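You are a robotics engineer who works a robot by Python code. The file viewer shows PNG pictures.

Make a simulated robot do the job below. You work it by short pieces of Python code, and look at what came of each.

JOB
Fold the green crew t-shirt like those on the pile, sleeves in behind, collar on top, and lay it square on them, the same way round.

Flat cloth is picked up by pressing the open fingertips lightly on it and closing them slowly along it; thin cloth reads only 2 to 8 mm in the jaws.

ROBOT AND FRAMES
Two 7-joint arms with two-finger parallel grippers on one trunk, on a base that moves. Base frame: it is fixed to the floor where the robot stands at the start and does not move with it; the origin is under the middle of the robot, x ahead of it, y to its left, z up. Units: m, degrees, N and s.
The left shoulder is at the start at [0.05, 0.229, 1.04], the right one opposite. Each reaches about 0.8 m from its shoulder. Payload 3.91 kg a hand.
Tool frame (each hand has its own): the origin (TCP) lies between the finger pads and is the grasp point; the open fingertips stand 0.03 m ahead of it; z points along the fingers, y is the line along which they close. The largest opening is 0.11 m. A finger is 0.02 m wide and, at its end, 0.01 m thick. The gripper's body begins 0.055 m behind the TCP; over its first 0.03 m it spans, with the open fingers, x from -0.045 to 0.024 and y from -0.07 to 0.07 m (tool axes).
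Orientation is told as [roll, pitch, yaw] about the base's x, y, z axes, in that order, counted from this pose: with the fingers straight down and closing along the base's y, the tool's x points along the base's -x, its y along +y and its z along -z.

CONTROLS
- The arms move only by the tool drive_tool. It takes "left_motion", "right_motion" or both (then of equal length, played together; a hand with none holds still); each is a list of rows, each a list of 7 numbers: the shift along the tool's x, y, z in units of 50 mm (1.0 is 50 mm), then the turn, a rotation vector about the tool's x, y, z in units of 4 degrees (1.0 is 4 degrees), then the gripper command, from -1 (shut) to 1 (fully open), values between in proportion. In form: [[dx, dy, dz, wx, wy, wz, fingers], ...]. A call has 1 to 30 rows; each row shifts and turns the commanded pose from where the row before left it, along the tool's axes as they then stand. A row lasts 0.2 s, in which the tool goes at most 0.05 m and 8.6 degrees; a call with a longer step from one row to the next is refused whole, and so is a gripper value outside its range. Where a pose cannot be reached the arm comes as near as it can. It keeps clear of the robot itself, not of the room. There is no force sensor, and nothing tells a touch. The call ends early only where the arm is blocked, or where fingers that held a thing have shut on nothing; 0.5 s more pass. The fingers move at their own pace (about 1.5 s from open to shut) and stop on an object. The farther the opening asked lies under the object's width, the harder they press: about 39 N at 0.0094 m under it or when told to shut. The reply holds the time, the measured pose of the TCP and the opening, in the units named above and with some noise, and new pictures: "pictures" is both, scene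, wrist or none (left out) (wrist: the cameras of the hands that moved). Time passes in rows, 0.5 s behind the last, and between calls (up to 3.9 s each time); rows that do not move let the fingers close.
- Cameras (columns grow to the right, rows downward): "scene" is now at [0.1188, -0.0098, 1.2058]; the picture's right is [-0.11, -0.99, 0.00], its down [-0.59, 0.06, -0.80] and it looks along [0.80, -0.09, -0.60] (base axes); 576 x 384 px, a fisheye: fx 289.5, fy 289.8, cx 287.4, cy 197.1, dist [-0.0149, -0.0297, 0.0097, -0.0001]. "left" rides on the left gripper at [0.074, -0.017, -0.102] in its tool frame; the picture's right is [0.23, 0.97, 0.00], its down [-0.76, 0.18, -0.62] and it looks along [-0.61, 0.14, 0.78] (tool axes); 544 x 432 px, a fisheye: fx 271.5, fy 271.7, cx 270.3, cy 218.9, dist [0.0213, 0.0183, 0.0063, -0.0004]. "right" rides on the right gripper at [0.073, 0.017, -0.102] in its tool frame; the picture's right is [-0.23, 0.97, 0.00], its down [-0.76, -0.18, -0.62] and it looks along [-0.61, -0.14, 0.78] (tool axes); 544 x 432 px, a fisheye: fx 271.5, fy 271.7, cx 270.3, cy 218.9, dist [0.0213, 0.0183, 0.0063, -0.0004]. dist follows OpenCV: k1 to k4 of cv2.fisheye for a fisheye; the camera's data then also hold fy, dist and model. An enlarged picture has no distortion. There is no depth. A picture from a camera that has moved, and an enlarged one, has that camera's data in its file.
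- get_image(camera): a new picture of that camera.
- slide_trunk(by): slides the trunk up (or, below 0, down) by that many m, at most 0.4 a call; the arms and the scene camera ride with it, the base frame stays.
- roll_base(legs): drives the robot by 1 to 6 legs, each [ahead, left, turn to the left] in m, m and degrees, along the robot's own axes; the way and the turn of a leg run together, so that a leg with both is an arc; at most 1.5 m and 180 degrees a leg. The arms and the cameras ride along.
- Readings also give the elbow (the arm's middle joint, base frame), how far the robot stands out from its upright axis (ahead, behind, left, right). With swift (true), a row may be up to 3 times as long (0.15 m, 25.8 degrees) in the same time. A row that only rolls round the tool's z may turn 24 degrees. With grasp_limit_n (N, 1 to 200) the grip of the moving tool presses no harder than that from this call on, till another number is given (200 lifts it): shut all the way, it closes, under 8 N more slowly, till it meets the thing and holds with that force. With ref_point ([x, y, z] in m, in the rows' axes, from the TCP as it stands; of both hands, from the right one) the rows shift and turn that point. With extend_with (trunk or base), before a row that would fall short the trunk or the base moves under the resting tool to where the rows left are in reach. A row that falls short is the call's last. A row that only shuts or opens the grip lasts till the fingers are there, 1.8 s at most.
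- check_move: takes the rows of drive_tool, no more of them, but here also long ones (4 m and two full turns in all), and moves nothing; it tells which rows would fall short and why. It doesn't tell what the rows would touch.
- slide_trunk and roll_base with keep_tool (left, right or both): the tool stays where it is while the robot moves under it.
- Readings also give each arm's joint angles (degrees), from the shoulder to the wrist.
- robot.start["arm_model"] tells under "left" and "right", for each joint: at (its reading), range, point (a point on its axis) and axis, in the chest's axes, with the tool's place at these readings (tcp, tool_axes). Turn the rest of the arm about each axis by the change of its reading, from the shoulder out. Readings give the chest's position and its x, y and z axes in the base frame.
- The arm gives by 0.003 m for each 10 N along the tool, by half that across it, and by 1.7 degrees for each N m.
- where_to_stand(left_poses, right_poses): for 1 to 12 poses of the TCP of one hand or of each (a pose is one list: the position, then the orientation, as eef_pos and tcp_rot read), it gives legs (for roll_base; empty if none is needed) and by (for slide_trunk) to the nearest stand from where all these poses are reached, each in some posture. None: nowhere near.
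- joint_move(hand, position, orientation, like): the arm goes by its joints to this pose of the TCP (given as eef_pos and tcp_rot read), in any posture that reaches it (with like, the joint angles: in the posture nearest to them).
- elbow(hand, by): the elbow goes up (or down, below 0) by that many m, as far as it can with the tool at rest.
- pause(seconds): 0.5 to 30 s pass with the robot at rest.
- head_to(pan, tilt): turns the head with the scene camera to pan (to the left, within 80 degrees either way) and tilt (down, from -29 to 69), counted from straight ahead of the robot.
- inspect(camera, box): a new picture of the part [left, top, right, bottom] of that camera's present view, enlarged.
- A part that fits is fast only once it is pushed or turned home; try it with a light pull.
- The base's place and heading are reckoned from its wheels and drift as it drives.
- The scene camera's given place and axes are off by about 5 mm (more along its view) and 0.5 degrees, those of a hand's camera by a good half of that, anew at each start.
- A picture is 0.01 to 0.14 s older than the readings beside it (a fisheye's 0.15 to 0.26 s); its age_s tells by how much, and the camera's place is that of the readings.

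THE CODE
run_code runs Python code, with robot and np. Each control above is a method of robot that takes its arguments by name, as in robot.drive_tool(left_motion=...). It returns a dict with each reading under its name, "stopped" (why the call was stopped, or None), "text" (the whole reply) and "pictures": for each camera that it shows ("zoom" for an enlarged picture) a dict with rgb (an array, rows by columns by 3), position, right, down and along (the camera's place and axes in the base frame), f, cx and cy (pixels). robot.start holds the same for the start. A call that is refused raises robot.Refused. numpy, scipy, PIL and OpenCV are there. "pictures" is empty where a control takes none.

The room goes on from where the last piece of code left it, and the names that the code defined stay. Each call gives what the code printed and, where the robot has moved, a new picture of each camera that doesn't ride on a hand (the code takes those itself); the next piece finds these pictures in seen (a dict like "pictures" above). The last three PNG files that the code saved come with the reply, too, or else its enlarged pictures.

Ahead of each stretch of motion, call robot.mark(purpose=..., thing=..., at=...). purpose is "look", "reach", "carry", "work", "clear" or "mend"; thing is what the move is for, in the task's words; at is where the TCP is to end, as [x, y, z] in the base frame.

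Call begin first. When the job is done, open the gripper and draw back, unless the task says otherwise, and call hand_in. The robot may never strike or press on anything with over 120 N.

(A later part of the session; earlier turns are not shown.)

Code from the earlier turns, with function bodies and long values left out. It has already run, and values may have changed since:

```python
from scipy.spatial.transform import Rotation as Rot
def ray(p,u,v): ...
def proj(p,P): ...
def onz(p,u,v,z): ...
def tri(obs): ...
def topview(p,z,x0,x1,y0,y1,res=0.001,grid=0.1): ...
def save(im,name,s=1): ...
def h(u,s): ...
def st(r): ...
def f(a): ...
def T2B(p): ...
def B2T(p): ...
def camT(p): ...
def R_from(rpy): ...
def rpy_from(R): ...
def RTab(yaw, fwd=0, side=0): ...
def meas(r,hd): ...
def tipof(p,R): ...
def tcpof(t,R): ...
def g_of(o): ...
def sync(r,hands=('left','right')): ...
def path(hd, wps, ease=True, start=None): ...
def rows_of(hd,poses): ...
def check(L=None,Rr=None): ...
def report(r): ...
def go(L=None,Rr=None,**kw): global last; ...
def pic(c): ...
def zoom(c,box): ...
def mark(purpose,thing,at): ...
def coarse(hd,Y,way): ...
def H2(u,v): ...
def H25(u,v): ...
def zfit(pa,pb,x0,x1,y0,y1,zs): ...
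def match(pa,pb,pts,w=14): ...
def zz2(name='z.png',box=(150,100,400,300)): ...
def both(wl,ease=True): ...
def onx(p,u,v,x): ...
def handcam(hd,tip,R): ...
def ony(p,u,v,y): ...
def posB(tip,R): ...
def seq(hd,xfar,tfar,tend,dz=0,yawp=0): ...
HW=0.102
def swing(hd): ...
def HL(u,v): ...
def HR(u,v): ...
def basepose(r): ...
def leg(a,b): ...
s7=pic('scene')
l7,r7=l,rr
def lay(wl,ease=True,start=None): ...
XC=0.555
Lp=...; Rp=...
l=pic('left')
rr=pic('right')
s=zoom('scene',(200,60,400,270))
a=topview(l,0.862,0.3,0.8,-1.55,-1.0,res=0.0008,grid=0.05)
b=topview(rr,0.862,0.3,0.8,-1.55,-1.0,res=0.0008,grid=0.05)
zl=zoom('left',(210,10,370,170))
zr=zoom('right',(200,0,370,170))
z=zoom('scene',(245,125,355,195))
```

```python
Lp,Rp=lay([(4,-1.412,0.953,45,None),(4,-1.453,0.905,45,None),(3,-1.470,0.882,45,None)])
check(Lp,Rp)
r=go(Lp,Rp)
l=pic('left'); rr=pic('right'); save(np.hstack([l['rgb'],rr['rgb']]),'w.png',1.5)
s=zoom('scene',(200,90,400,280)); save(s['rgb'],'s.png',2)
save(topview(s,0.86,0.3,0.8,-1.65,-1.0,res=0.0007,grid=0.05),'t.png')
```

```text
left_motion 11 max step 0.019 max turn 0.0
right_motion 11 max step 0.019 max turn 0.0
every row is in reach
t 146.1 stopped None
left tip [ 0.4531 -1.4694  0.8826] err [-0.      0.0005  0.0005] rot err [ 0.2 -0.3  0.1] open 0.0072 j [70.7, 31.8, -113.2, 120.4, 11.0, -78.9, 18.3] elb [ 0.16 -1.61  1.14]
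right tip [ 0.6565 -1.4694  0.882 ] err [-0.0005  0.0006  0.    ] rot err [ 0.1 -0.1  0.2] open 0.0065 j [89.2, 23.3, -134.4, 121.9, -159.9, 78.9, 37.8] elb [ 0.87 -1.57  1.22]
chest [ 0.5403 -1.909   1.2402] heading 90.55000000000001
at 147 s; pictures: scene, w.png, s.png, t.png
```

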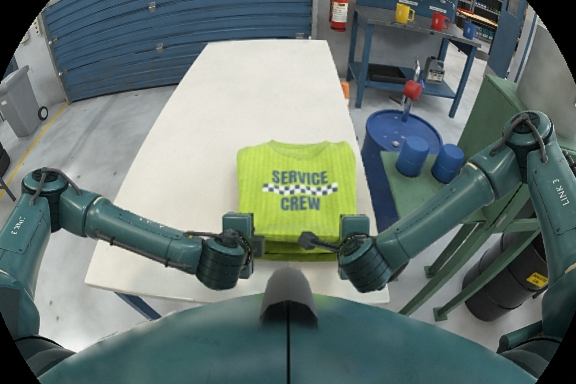

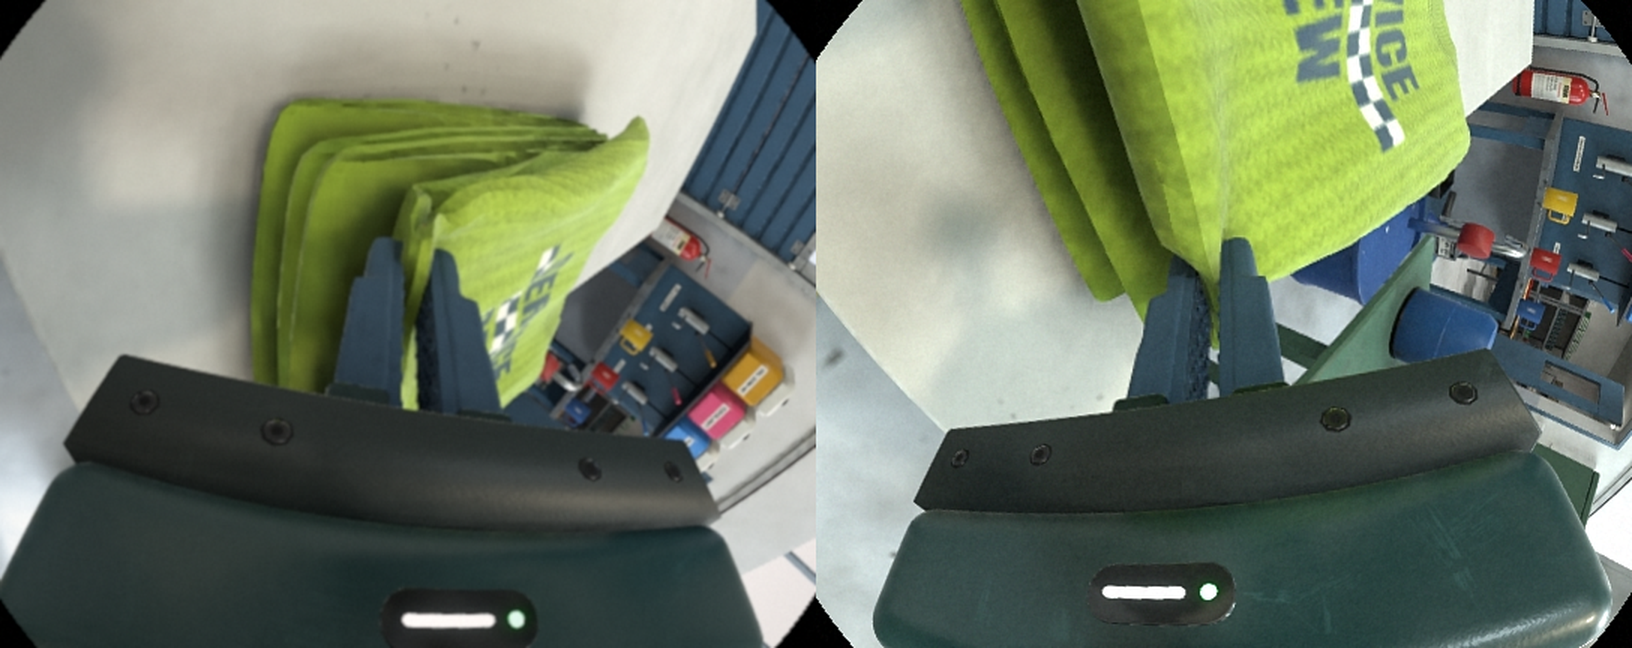

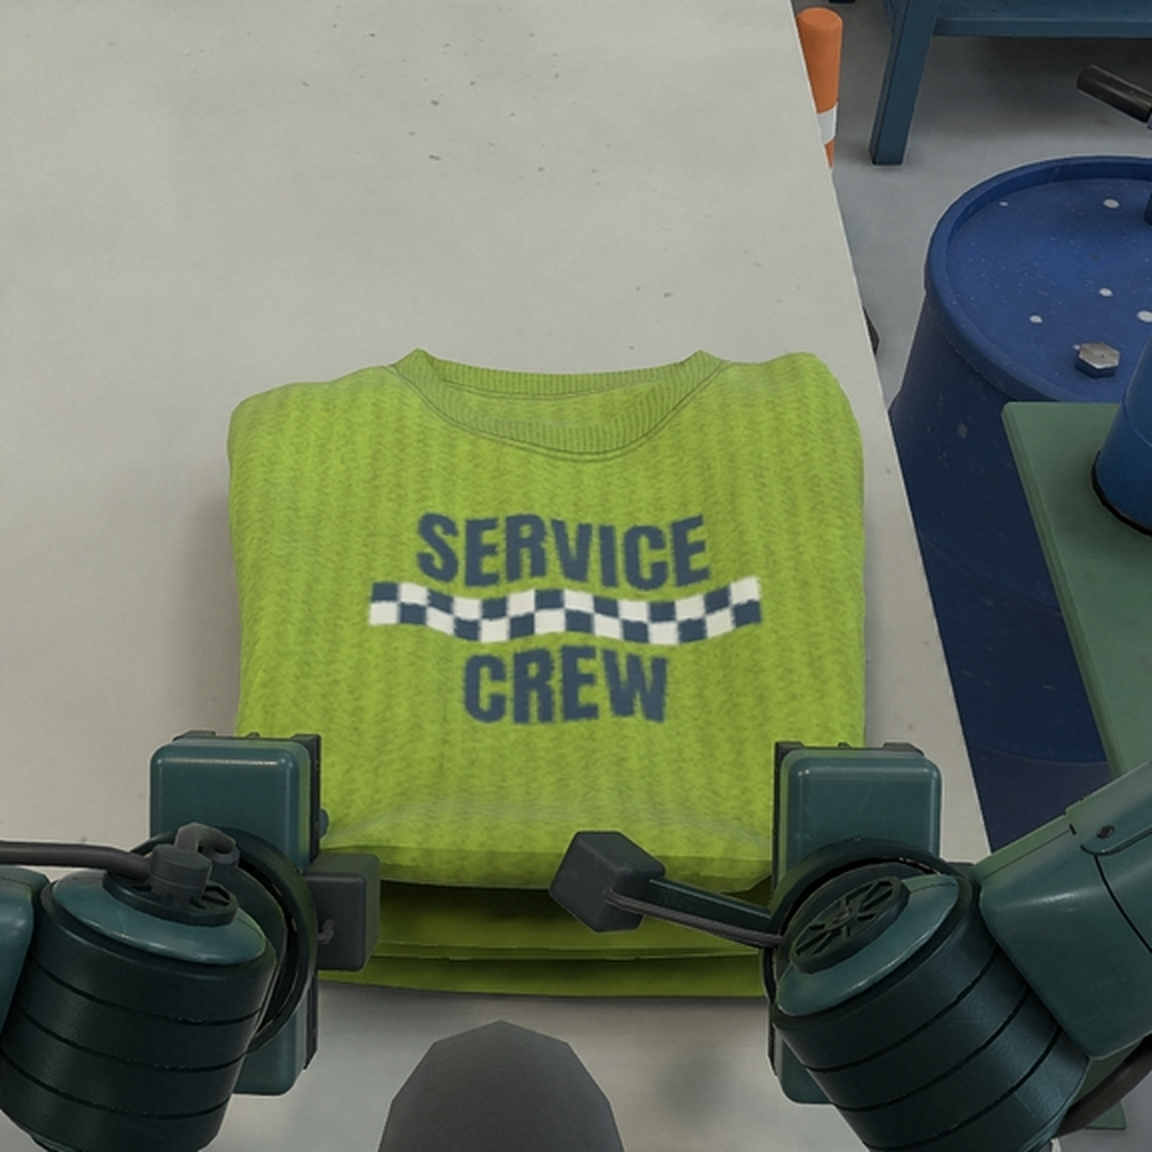

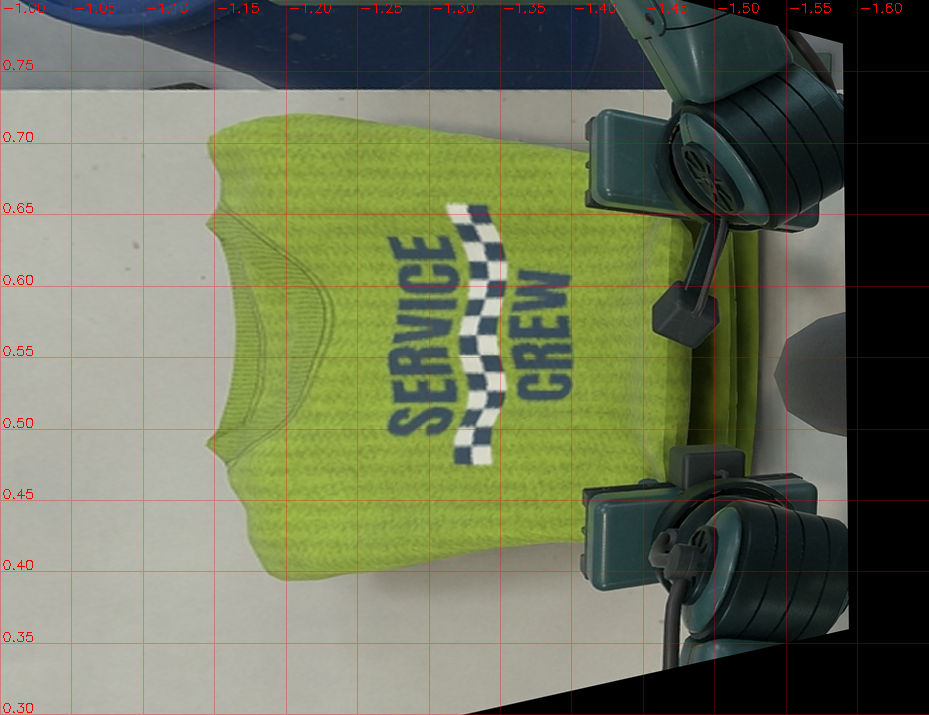

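```python
s8=s; l8,r8=l,rr
zl=zoom('left',(250,30,450,200)); zr=zoom('right',(250,0,470,200))
save(zl['rgb'],'zl.png',2); save(zr['rgb'],'zr.png',2)
print('band end L',tri([(l,*HL(548,250)),(s,*H2(371,624))]))
print('band end R',tri([(rr,*HR(1383,151)),(s,*H2(762,620))]),tri([(rr,*HR(1406,141)),(s,*H2(758,577))]))
print('shoulder L',tri([(l,*HL(641,117)),(s,*H2(232,412))]))
```

```text
band end L (array([ 0.47265908, -1.36110103,  0.88916982]), [array([-9.1,  4.4]), array([-7.5, -7.1])])
band end R (array([ 0.64611639, -1.3722221 ,  0.89872192]), [array([-0.9,  3.4]), array([-2.8, -1.2])]) (array([ 0.64640852, -1.35088563,  0.90235888]), [array([-0.6,  2.7]), array([-2.4, -0.8])])
shoulder L (array([ 0.38654641, -1.20096722,  0.86747217]), [array([-5.3,  4.7]), array([-8.6, -3.3])])
at 147 s; pictures: zl.png, zr.png
```

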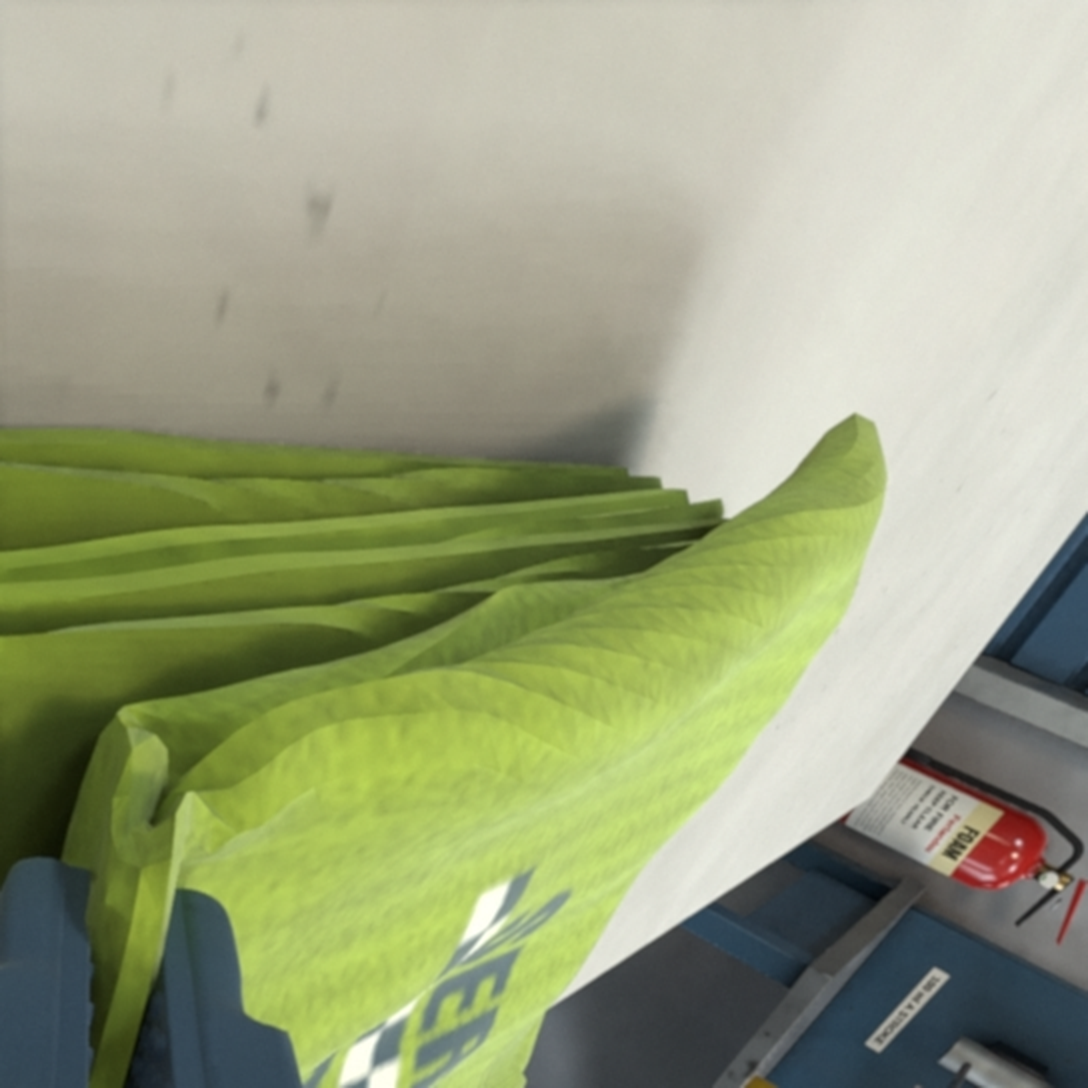

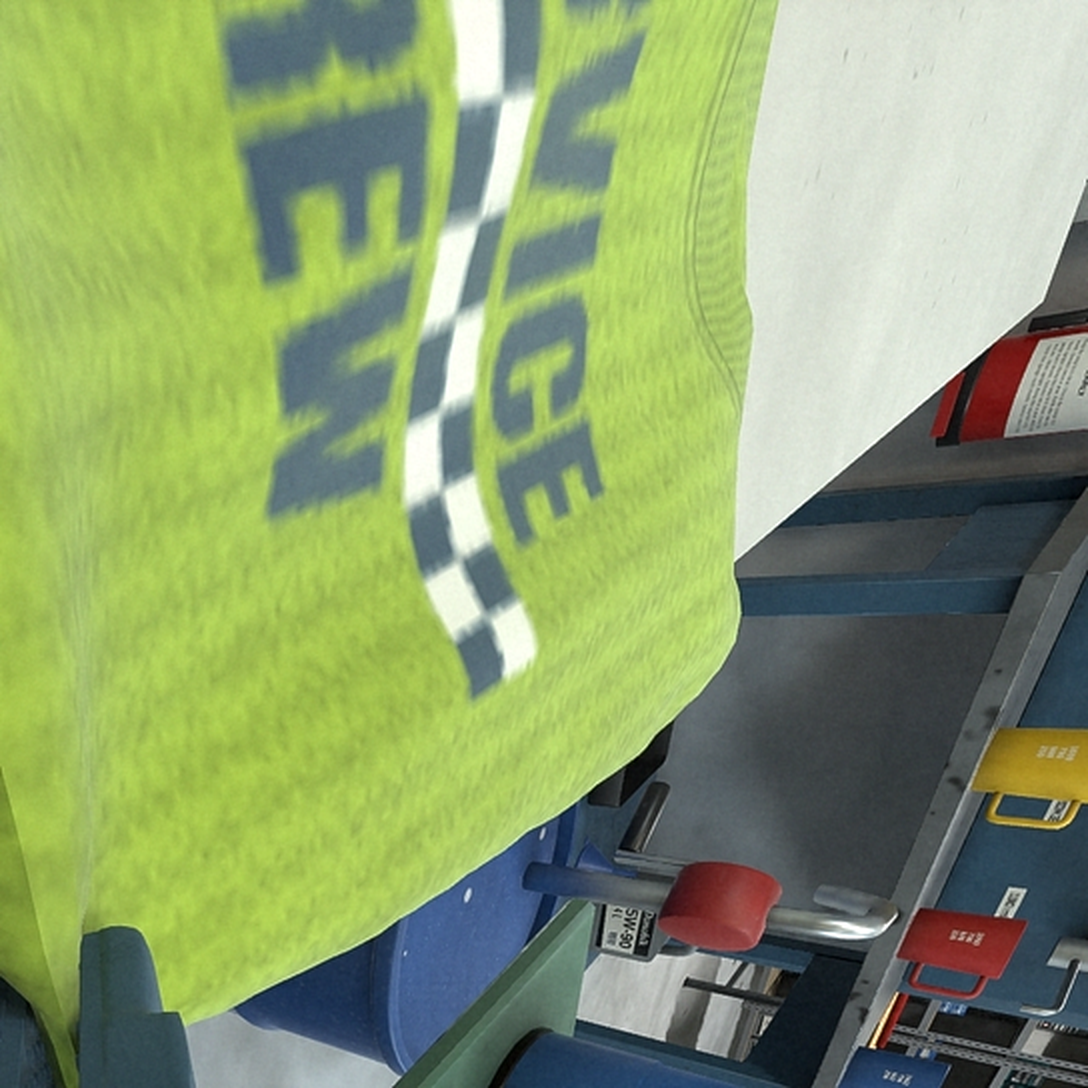

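```python
Lp,Rp=lay([(2,-1.478,0.877,45,None)])
check(Lp,Rp)
r=go(Lp,Rp)
mark("clear","green crew t-shirt",[XC+0.2,-1.56,1.02])
def out(hd,sg):
    x=XC+sg*HW
    return path(hd,[(2,[x,-1.480,0.880],None,g_of(0.034)),(3,[x,-1.508,0.905],RTab(0,3,42),g_of(0.04)),(7,[x+sg*0.10,-1.53,1.01],RTab(0,0,20),g_of(0.06))])
Lp,Rp=out('left',-1),out('right',1)
check(Lp,Rp)
```

```text
left_motion 2 max step 0.005 max turn 0.0
right_motion 2 max step 0.005 max turn 0.0
every row is in reach
t 147.8 stopped None
left tip [ 0.4524 -1.4777  0.8778] err [-0.0006  0.0003  0.0007] rot err [ 0.2 -0.2  0.2] open 0.0072 j [69.6, 31.8, -113.7, 121.1, 9.6, -79.8, 19.0] elb [ 0.16 -1.61  1.14]
right tip [ 0.657  -1.4779  0.8771] err [0.     0.0001 0.0001] rot err [ 0.1 -0.1  0.2] open 0.0065 j [88.0, 23.1, -134.8, 122.5, -161.1, 80.3, 38.7] elb [ 0.87 -1.57  1.22]
chest [ 0.5402 -1.909   1.2402] heading 90.55000000000001
left_motion 12 max step 0.03 max turn 3.2
right_motion 12 max step 0.031 max turn 3.2
every row is in reach
at 148 s; pictures: scene
```

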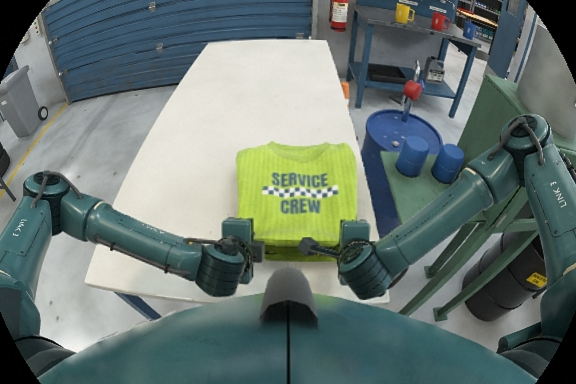

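```python
r=go(Lp,Rp)
l=pic('left'); rr=pic('right'); save(np.hstack([l['rgb'],rr['rgb']]),'w.png',1.5)
s=zoom('scene',(210,110,390,280)); save(s['rgb'],'s.png',2)
save(topview(s,0.868,0.3,0.8,-1.65,-1.0,res=0.0007,grid=0.05),'t.png')
```

```text
t 151.6 stopped None
left tip [ 0.3528 -1.5298  1.0107] err [-0.0005  0.0001  0.0007] rot err [ 0.2 -0.4 -0.2] open 0.0604 j [91.2, 56.6, -97.0, 137.2, 66.1, -81.9, -8.0] elb [ 0.06 -1.68  1.24]
right tip [ 0.757  -1.5303  1.0104] err [-0.     -0.0004  0.0003] rot err [0.3 0.  0.1] open 0.06 j [114.3, 61.6, -122.5, 139.0, -111.5, 70.1, -8.8] elb [ 1.03 -1.7   1.3 ]
chest [ 0.54   -1.909   1.2407] heading 90.55000000000001
at 152 s; pictures: scene, w.png, s.png, t.png
```

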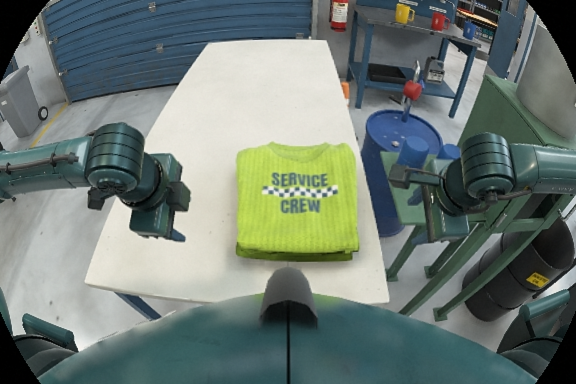

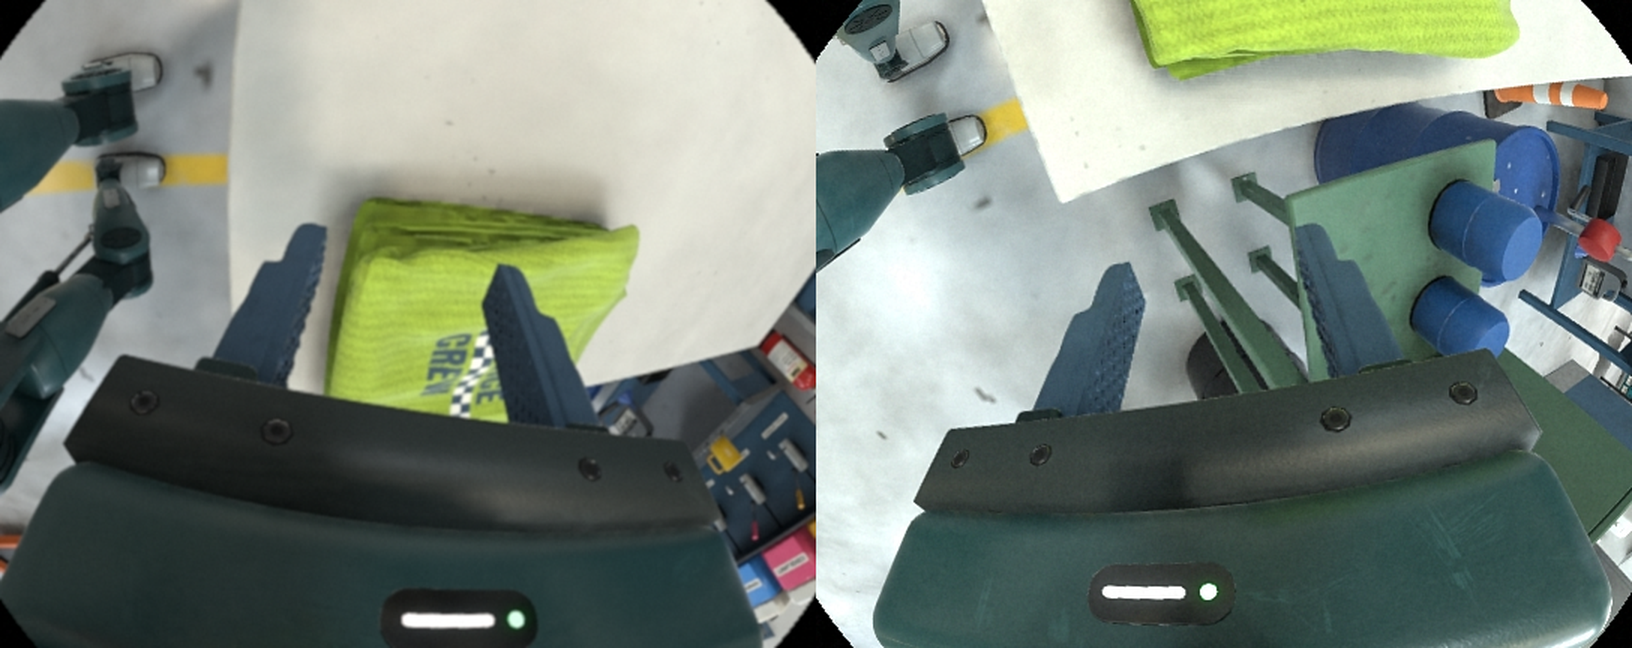

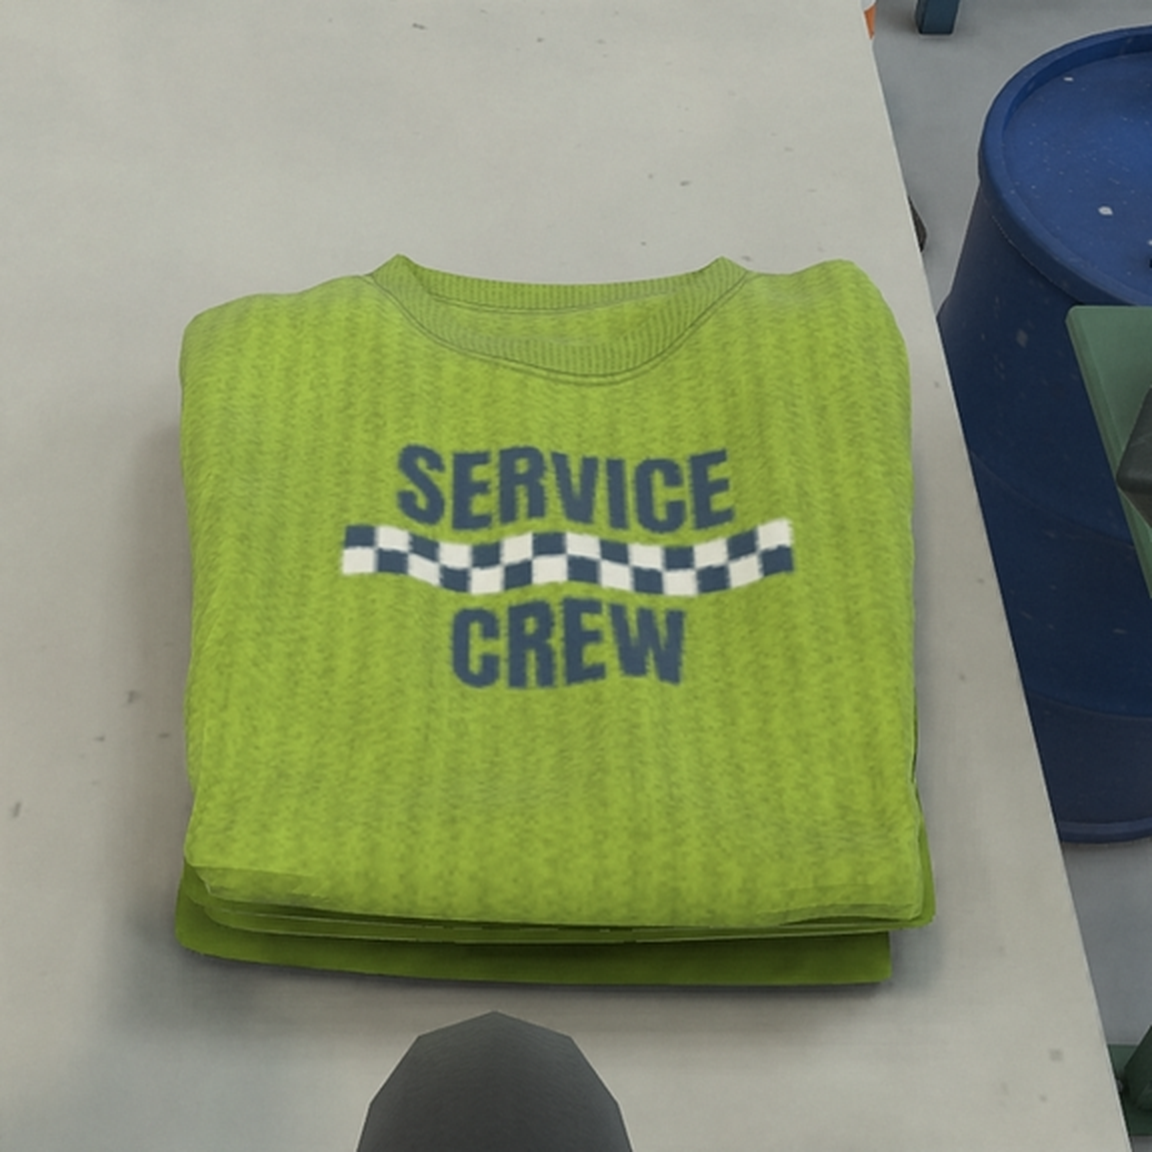

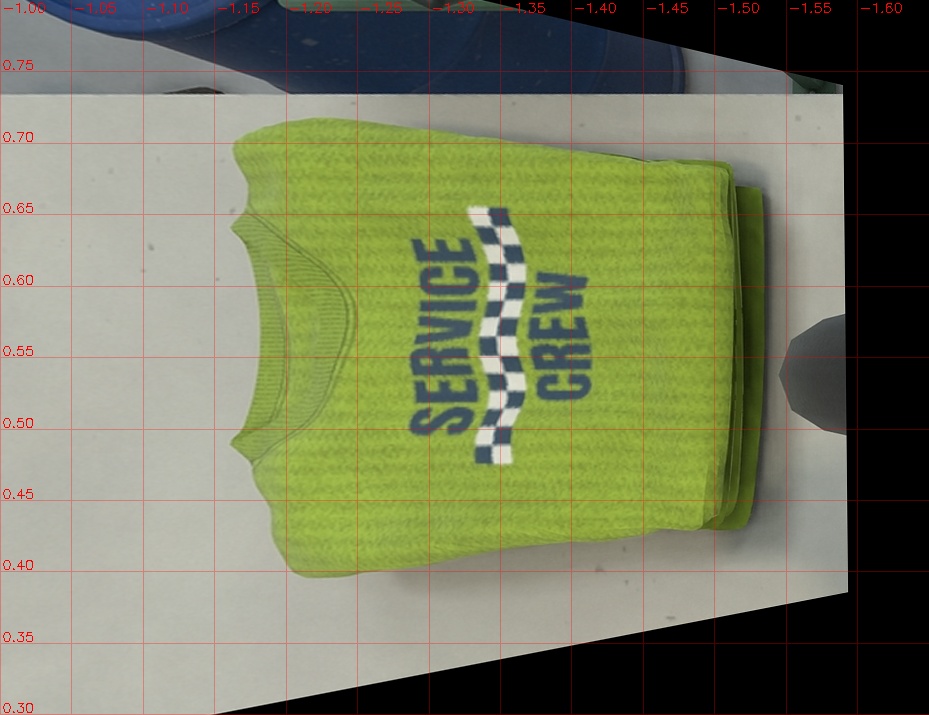

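```python
s9=s; l9,r9=l,rr
zl=zoom('left',(320,110,450,230)); zl2=zoom('left',(205,100,445,290)); zr=zoom('right',(200,0,480,90))
save(zl['rgb'],'zl.png',2); save(zl2['rgb'],'zl2.png',2); save(zr['rgb'],'zr.png',2)
print('collar tip L',tri([(l,*HL(626,294)),(s,*H2(400,255))]))
print('band L',tri([(l,*HL(487,333)),(s,*H2(346,525))]))
print('shoulder L',tri([(l,*HL(637,228)),(s,*H2(186,325))]))
print('fold L',tri([(l,*HL(368,255)),(s,*H2(187,862))]))
print('fold R',tri([(rr,*HR(1155,66)),(s,*H2(922,915))]))
print('shoulder R',tri([(rr,*HR(1518,35)),(s,*H2(852,262))]))
```

```text
collar tip L (array([ 0.48464787, -1.12543155,  0.85103387]), [array([-4.9, -0.9]), array([ -3.7, -10.1])])
band L (array([ 0.48244645, -1.38171285,  0.916279  ]), [array([3. , 1.2]), array([0.3, 5.9])])
shoulder L (array([ 0.38718507, -1.18215821,  0.85353401]), [array([-5.2, -0.8]), array([-3.7, -9.5])])
fold L (array([ 0.43160318, -1.49223571,  0.8713375 ]), [array([0.1, 0.1]), array([-0.1,  0.2])])
fold R (array([ 0.68295759, -1.50473388,  0.86301773]), [array([-0.4,  1. ]), array([-1.4, -0.9])])
shoulder R (array([ 0.6913715 , -1.20981178,  0.90938769]), [array([-2.8, -1.5]), array([ 2.4, -4.2])])
at 152 s; pictures: zl.png, zl2.png, zr.png
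```

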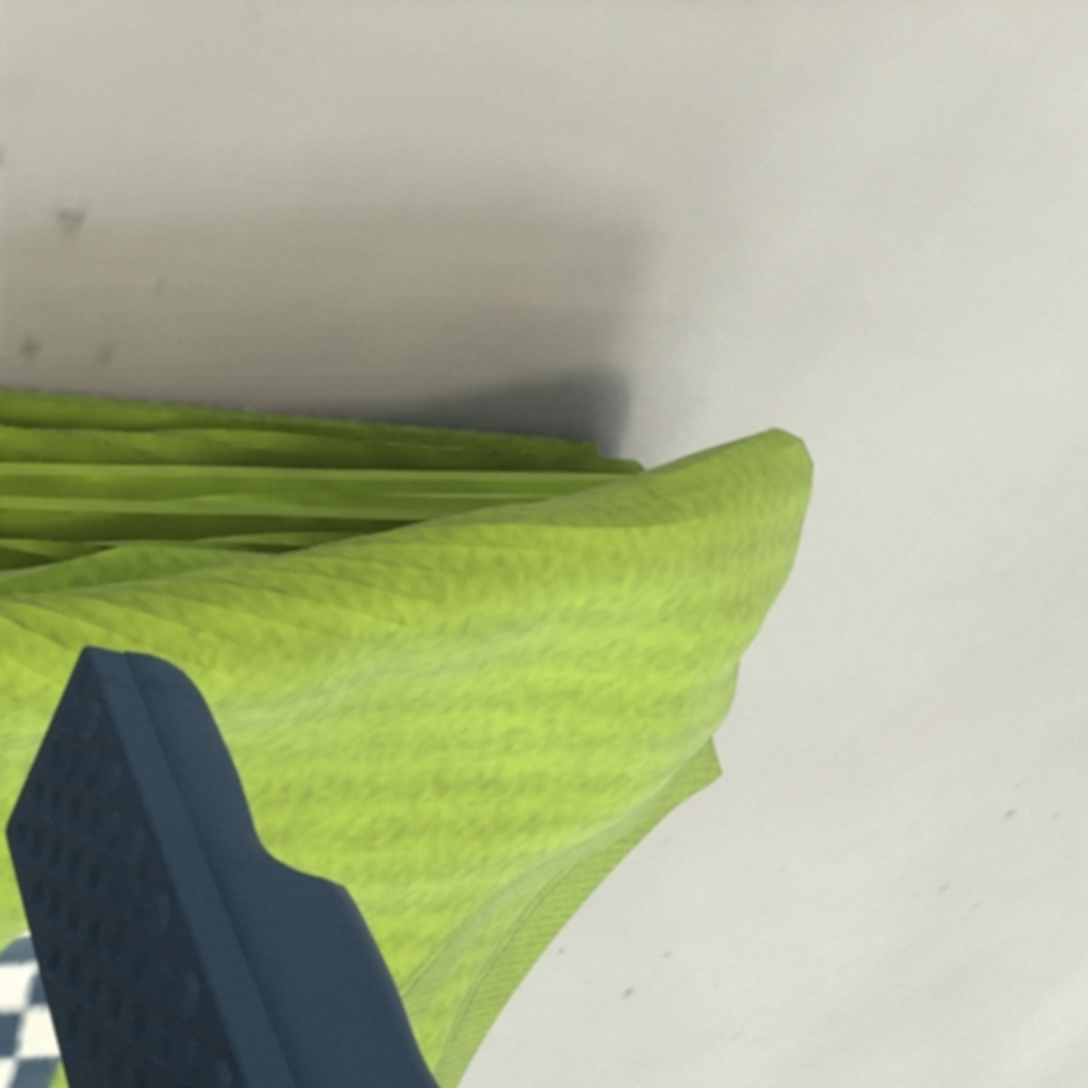

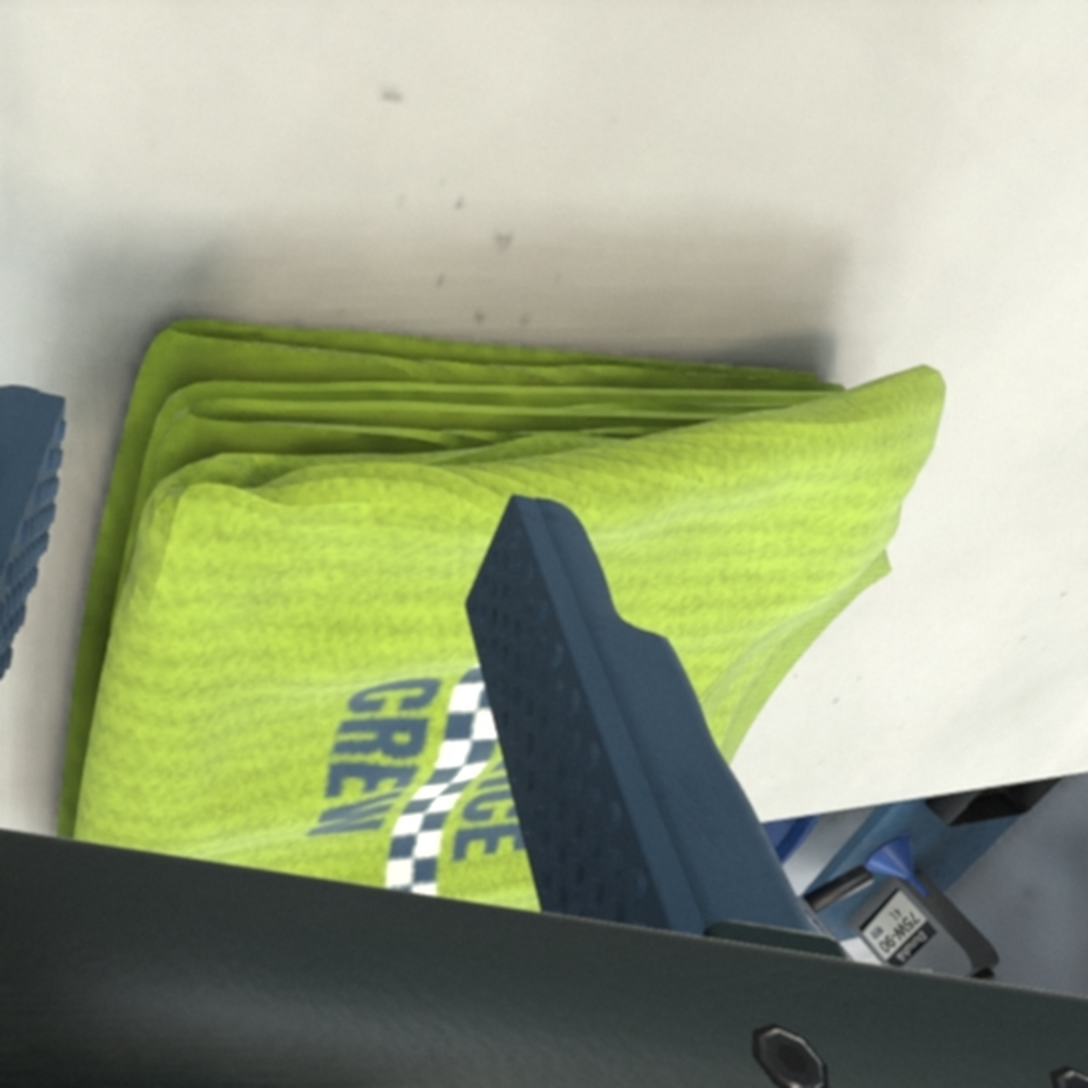

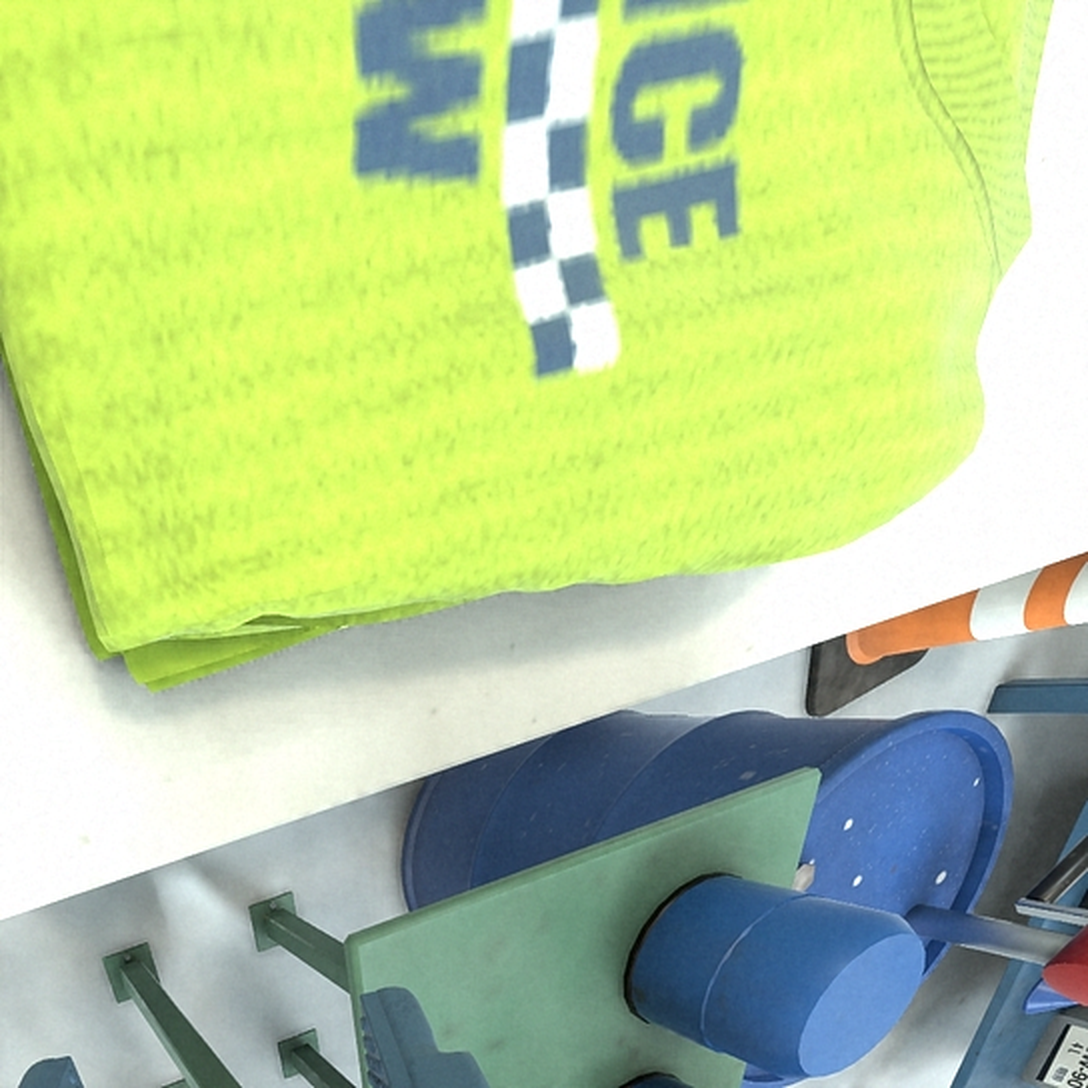

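```python
print('E corner',tri([(zl2,*H2(455,860)),(zr,*H2(622,262))]))
print('W top',tri([(zl2,*H2(378,830)),(zr,*H2(478,180))]))
s9b=dict(s9); s9b['position']=s9['position']+[-0.003,0,0.011]
print('E corner sc',tri([(s9b,*H2(734,524)),(zl2,*H2(455,860))]),tri([(s9b,*H2(734,524)),(zr,*H2(622,262))]))
print('band L',tri([(s9b,*H2(343,574)),(zl2,*H2(456,677))]))
print('band R',tri([(s9b,*H2(794,570)),(zr,*H2(538,378))]))
print('collar L',tri([(s9b,*H2(400,255)),(zl,*H2(721,772))]))
print('shoulder L',tri([(s9b,*H2(182,350)),(zl,*H2(785,430))]),tri([(s9b,*H2(190,318)),(zl,*H2(812,465))]))
a=topview(l9,0.875,0.33,0.78,-1.58,-1.08,res=0.0007,grid=0.05); b=topview(r9,0.875,0.33,0.78,-1.58,-1.08,res=0.0007,grid=0.05)
save(np.hstack([a,b]),'t.png')
```

```text
E corner (array([ 0.6294695 , -1.32408837,  0.88259558]), [array([-3.8, -1.5]), array([ 7.4, -3.8])])
W top (array([ 0.60797626, -1.36908496,  0.87641326]), [array([-3. , -0.9]), array([ 5.4, -3.1])])
E corner sc (array([ 0.62984212, -1.32521953,  0.88150117]), [array([-0.6, -6.6]), array([-5.4, -1.9])]) (array([ 0.63006545, -1.32853315,  0.8796101 ]), [array([-0.2, -2. ]), array([-3.1,  1.9])])
band L (array([ 0.47871243, -1.3961878 ,  0.9193548 ]), [array([0.2, 3.5]), array([3.7, 1.4])])
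band R (array([ 0.64996377, -1.36079794,  0.88713549]), [array([-0.3, -0.7]), array([-1.,  1.])])
collar L (array([ 0.48267269, -1.12473187,  0.85703016]), [array([-2.4, -6.5]), array([-13.3,  -1.6])])
shoulder L (array([ 0.38297825, -1.19293131,  0.85713522]), [array([-3.4, -8.3]), array([-20.2,  -0.6])]) (array([ 0.38755284, -1.1827687 ,  0.86452444]), [array([-2.2, -5.5]), array([-13.4,  -0.6])])
at 152 s; pictures: t.png
```

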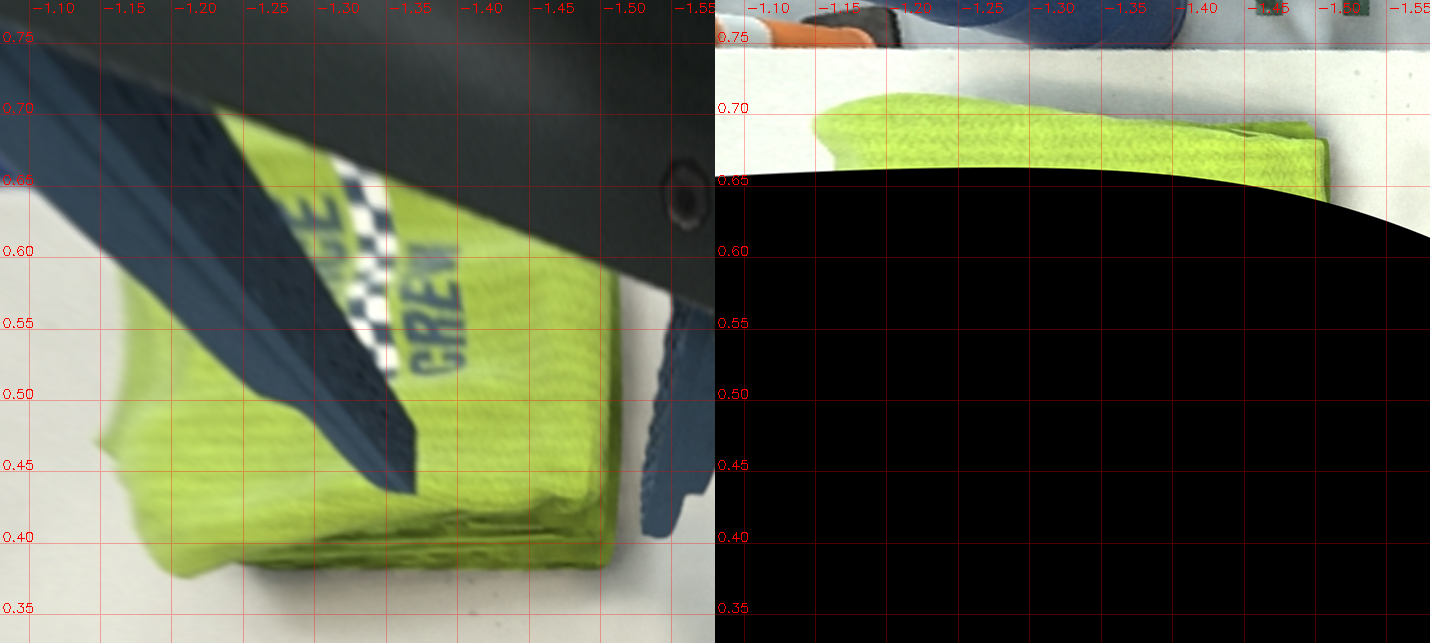

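```python
print('can1 top',tri([(s7,*H25(1042,358)),(r7,*HR(1335,267))]),'can2 top',tri([(s7,*H25(1135,378)),(r7,*HR(1328,330))]))
print('shelf',tri([(s7,*H25(951,379)),(r9,*HR(1495,141))]),tri([(s7,*H25(1003,560)),(r9,*HR(1286,195))]))
RL=Rot.from_euler('x',24,degrees=True).as_matrix()@RTab(0,25); RR_=Rot.from_euler('x',24,degrees=True).as_matrix()@RTab(0,-10)
gp=g_of(0.014)
La=path('left',[(7,[0.340,-1.29,0.935],RL,gp),(5,[0.350,-1.215,0.852],RL,gp)])
Ra=path('right',[(7,[0.750,-1.29,0.955],RR_,gp),(5,[0.742,-1.222,0.864],RR_,gp)])
Lb=path('left',[(4,[0.395,-1.215,0.859],RL,gp),(4,[0.426,-1.215,0.867],RL,gp)],start=La[-1])
Rb=path('right',[(4,[0.716,-1.222,0.866],RR_,gp),(4,[0.692,-1.222,0.868],RR_,gp)],start=Ra[-1])
check(La+Lb,Ra+Rb)
for nm,P in(('right',Ra+Rb),):
    for p,R,g in P[::2]:
        c=np.array([p+R@np.array([x,y,z]) for x in(-0.05,0.03) for y in(-0.075,0.075) for z in(-0.055,-0.13)])
        print(f(tipof(p,R)),'max X',c[:,0].max().round(3),'min z',c[:,2].min().round(3))
```

```text
can1 top (array([ 0.87393307, -1.23949265,  0.94312502]), [array([ 0.2, -0.1]), array([-0.1, -0.3])]) can2 top (array([ 0.99293144, -1.25222604,  0.93574524]), [array([ 0.1, -0. ]), array([ 0. , -0.1])])
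shelf (array([ 0.78345379, -1.23153404,  0.90318689]), [array([ 1.4, -0.9]), array([-1.8, -2.8])]) (array([ 0.81573535, -1.41482399,  0.82656839]), [array([-0.1,  0.1]), array([0.1, 0.2])])
left_motion 20 max step 0.045 max turn 3.6
right_motion 20 max step 0.045 max turn 1.5
every row is in reach
[ 0.7563 -1.485   1.007 ] max X 0.81 min z 1.059
[ 0.7545 -1.4041  0.9948] max X 0.816 min z 1.042
[ 0.7524 -1.3381  0.9766] max X 0.822 min z 1.019
[ 0.75  -1.29   0.955] max X 0.827 min z 0.993
[ 0.7472 -1.2548  0.9257] max X 0.824 min z 0.964
[ 0.7438 -1.2292  0.8861] max X 0.821 min z 0.924
[ 0.7353 -1.222   0.8645] max X 0.812 min z 0.903
[ 0.7223 -1.222   0.8655] max X 0.799 min z 0.904
[ 0.7098 -1.222   0.8665] max X 0.787 min z 0.905
[ 0.6978 -1.222   0.8675] max X 0.775 min z 0.906
at 152 s; pictures: scene
```

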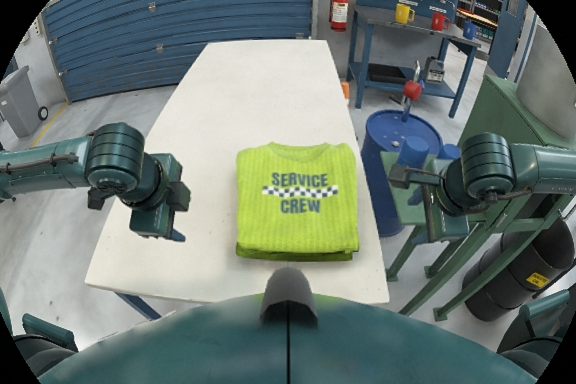

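```python
RR_=RTab(0,0,26)
La=path('left',[(8,[0.340,-1.29,0.935],RL,gp),(5,[0.352,-1.215,0.852],RL,gp)])
Ra=path('right',[(8,[0.738,-1.29,0.955],RR_,gp),(5,[0.736,-1.222,0.862],RR_,gp)])
Lb=path('left',[(5,[0.395,-1.215,0.859],RL,gp),(5,[0.426,-1.215,0.867],RL,gp)],start=La[-1])
Rb=path('right',[(5,[0.714,-1.222,0.865],RR_,gp),(5,[0.692,-1.222,0.868],RR_,gp)],start=Ra[-1])
check(La+Lb,Ra+Rb)
mark("work","green crew t-shirt",[0.426,-1.226,0.892])
r=go(La+Lb,Ra+Rb)
l=pic('left'); rr=pic('right'); save(np.hstack([l['rgb'],rr['rgb']]),'w.png',1.5)
s=zoom('scene',(210,110,390,280)); save(s['rgb'],'s.png',2)
```

```text
left_motion 23 max step 0.039 max turn 3.2
right_motion 23 max step 0.039 max turn 0.8
every row is in reach
t 156.6 stopped None
left tip [ 0.4261 -1.215   0.8686] err [0.0001 0.0001 0.0017] rot err [-0.1  0.  -0.2] open 0.0141 j [70.3, 12.4, -85.6, 31.1, 103.2, -45.9, -89.1] elb [ 0.26 -1.57  1.14]
right tip [ 0.6914 -1.2216  0.8686] err [-0.0006  0.0004  0.0006] rot err [-0. -0. -0.] open 0.0137 j [81.9, 15.0, -114.5, 49.1, -98.4, 44.7, -44.1] elb [ 0.83 -1.56  1.19]
chest [ 0.54   -1.9094  1.2407] heading 90.55000000000001
at 158 s; pictures: scene, w.png, s.png
```

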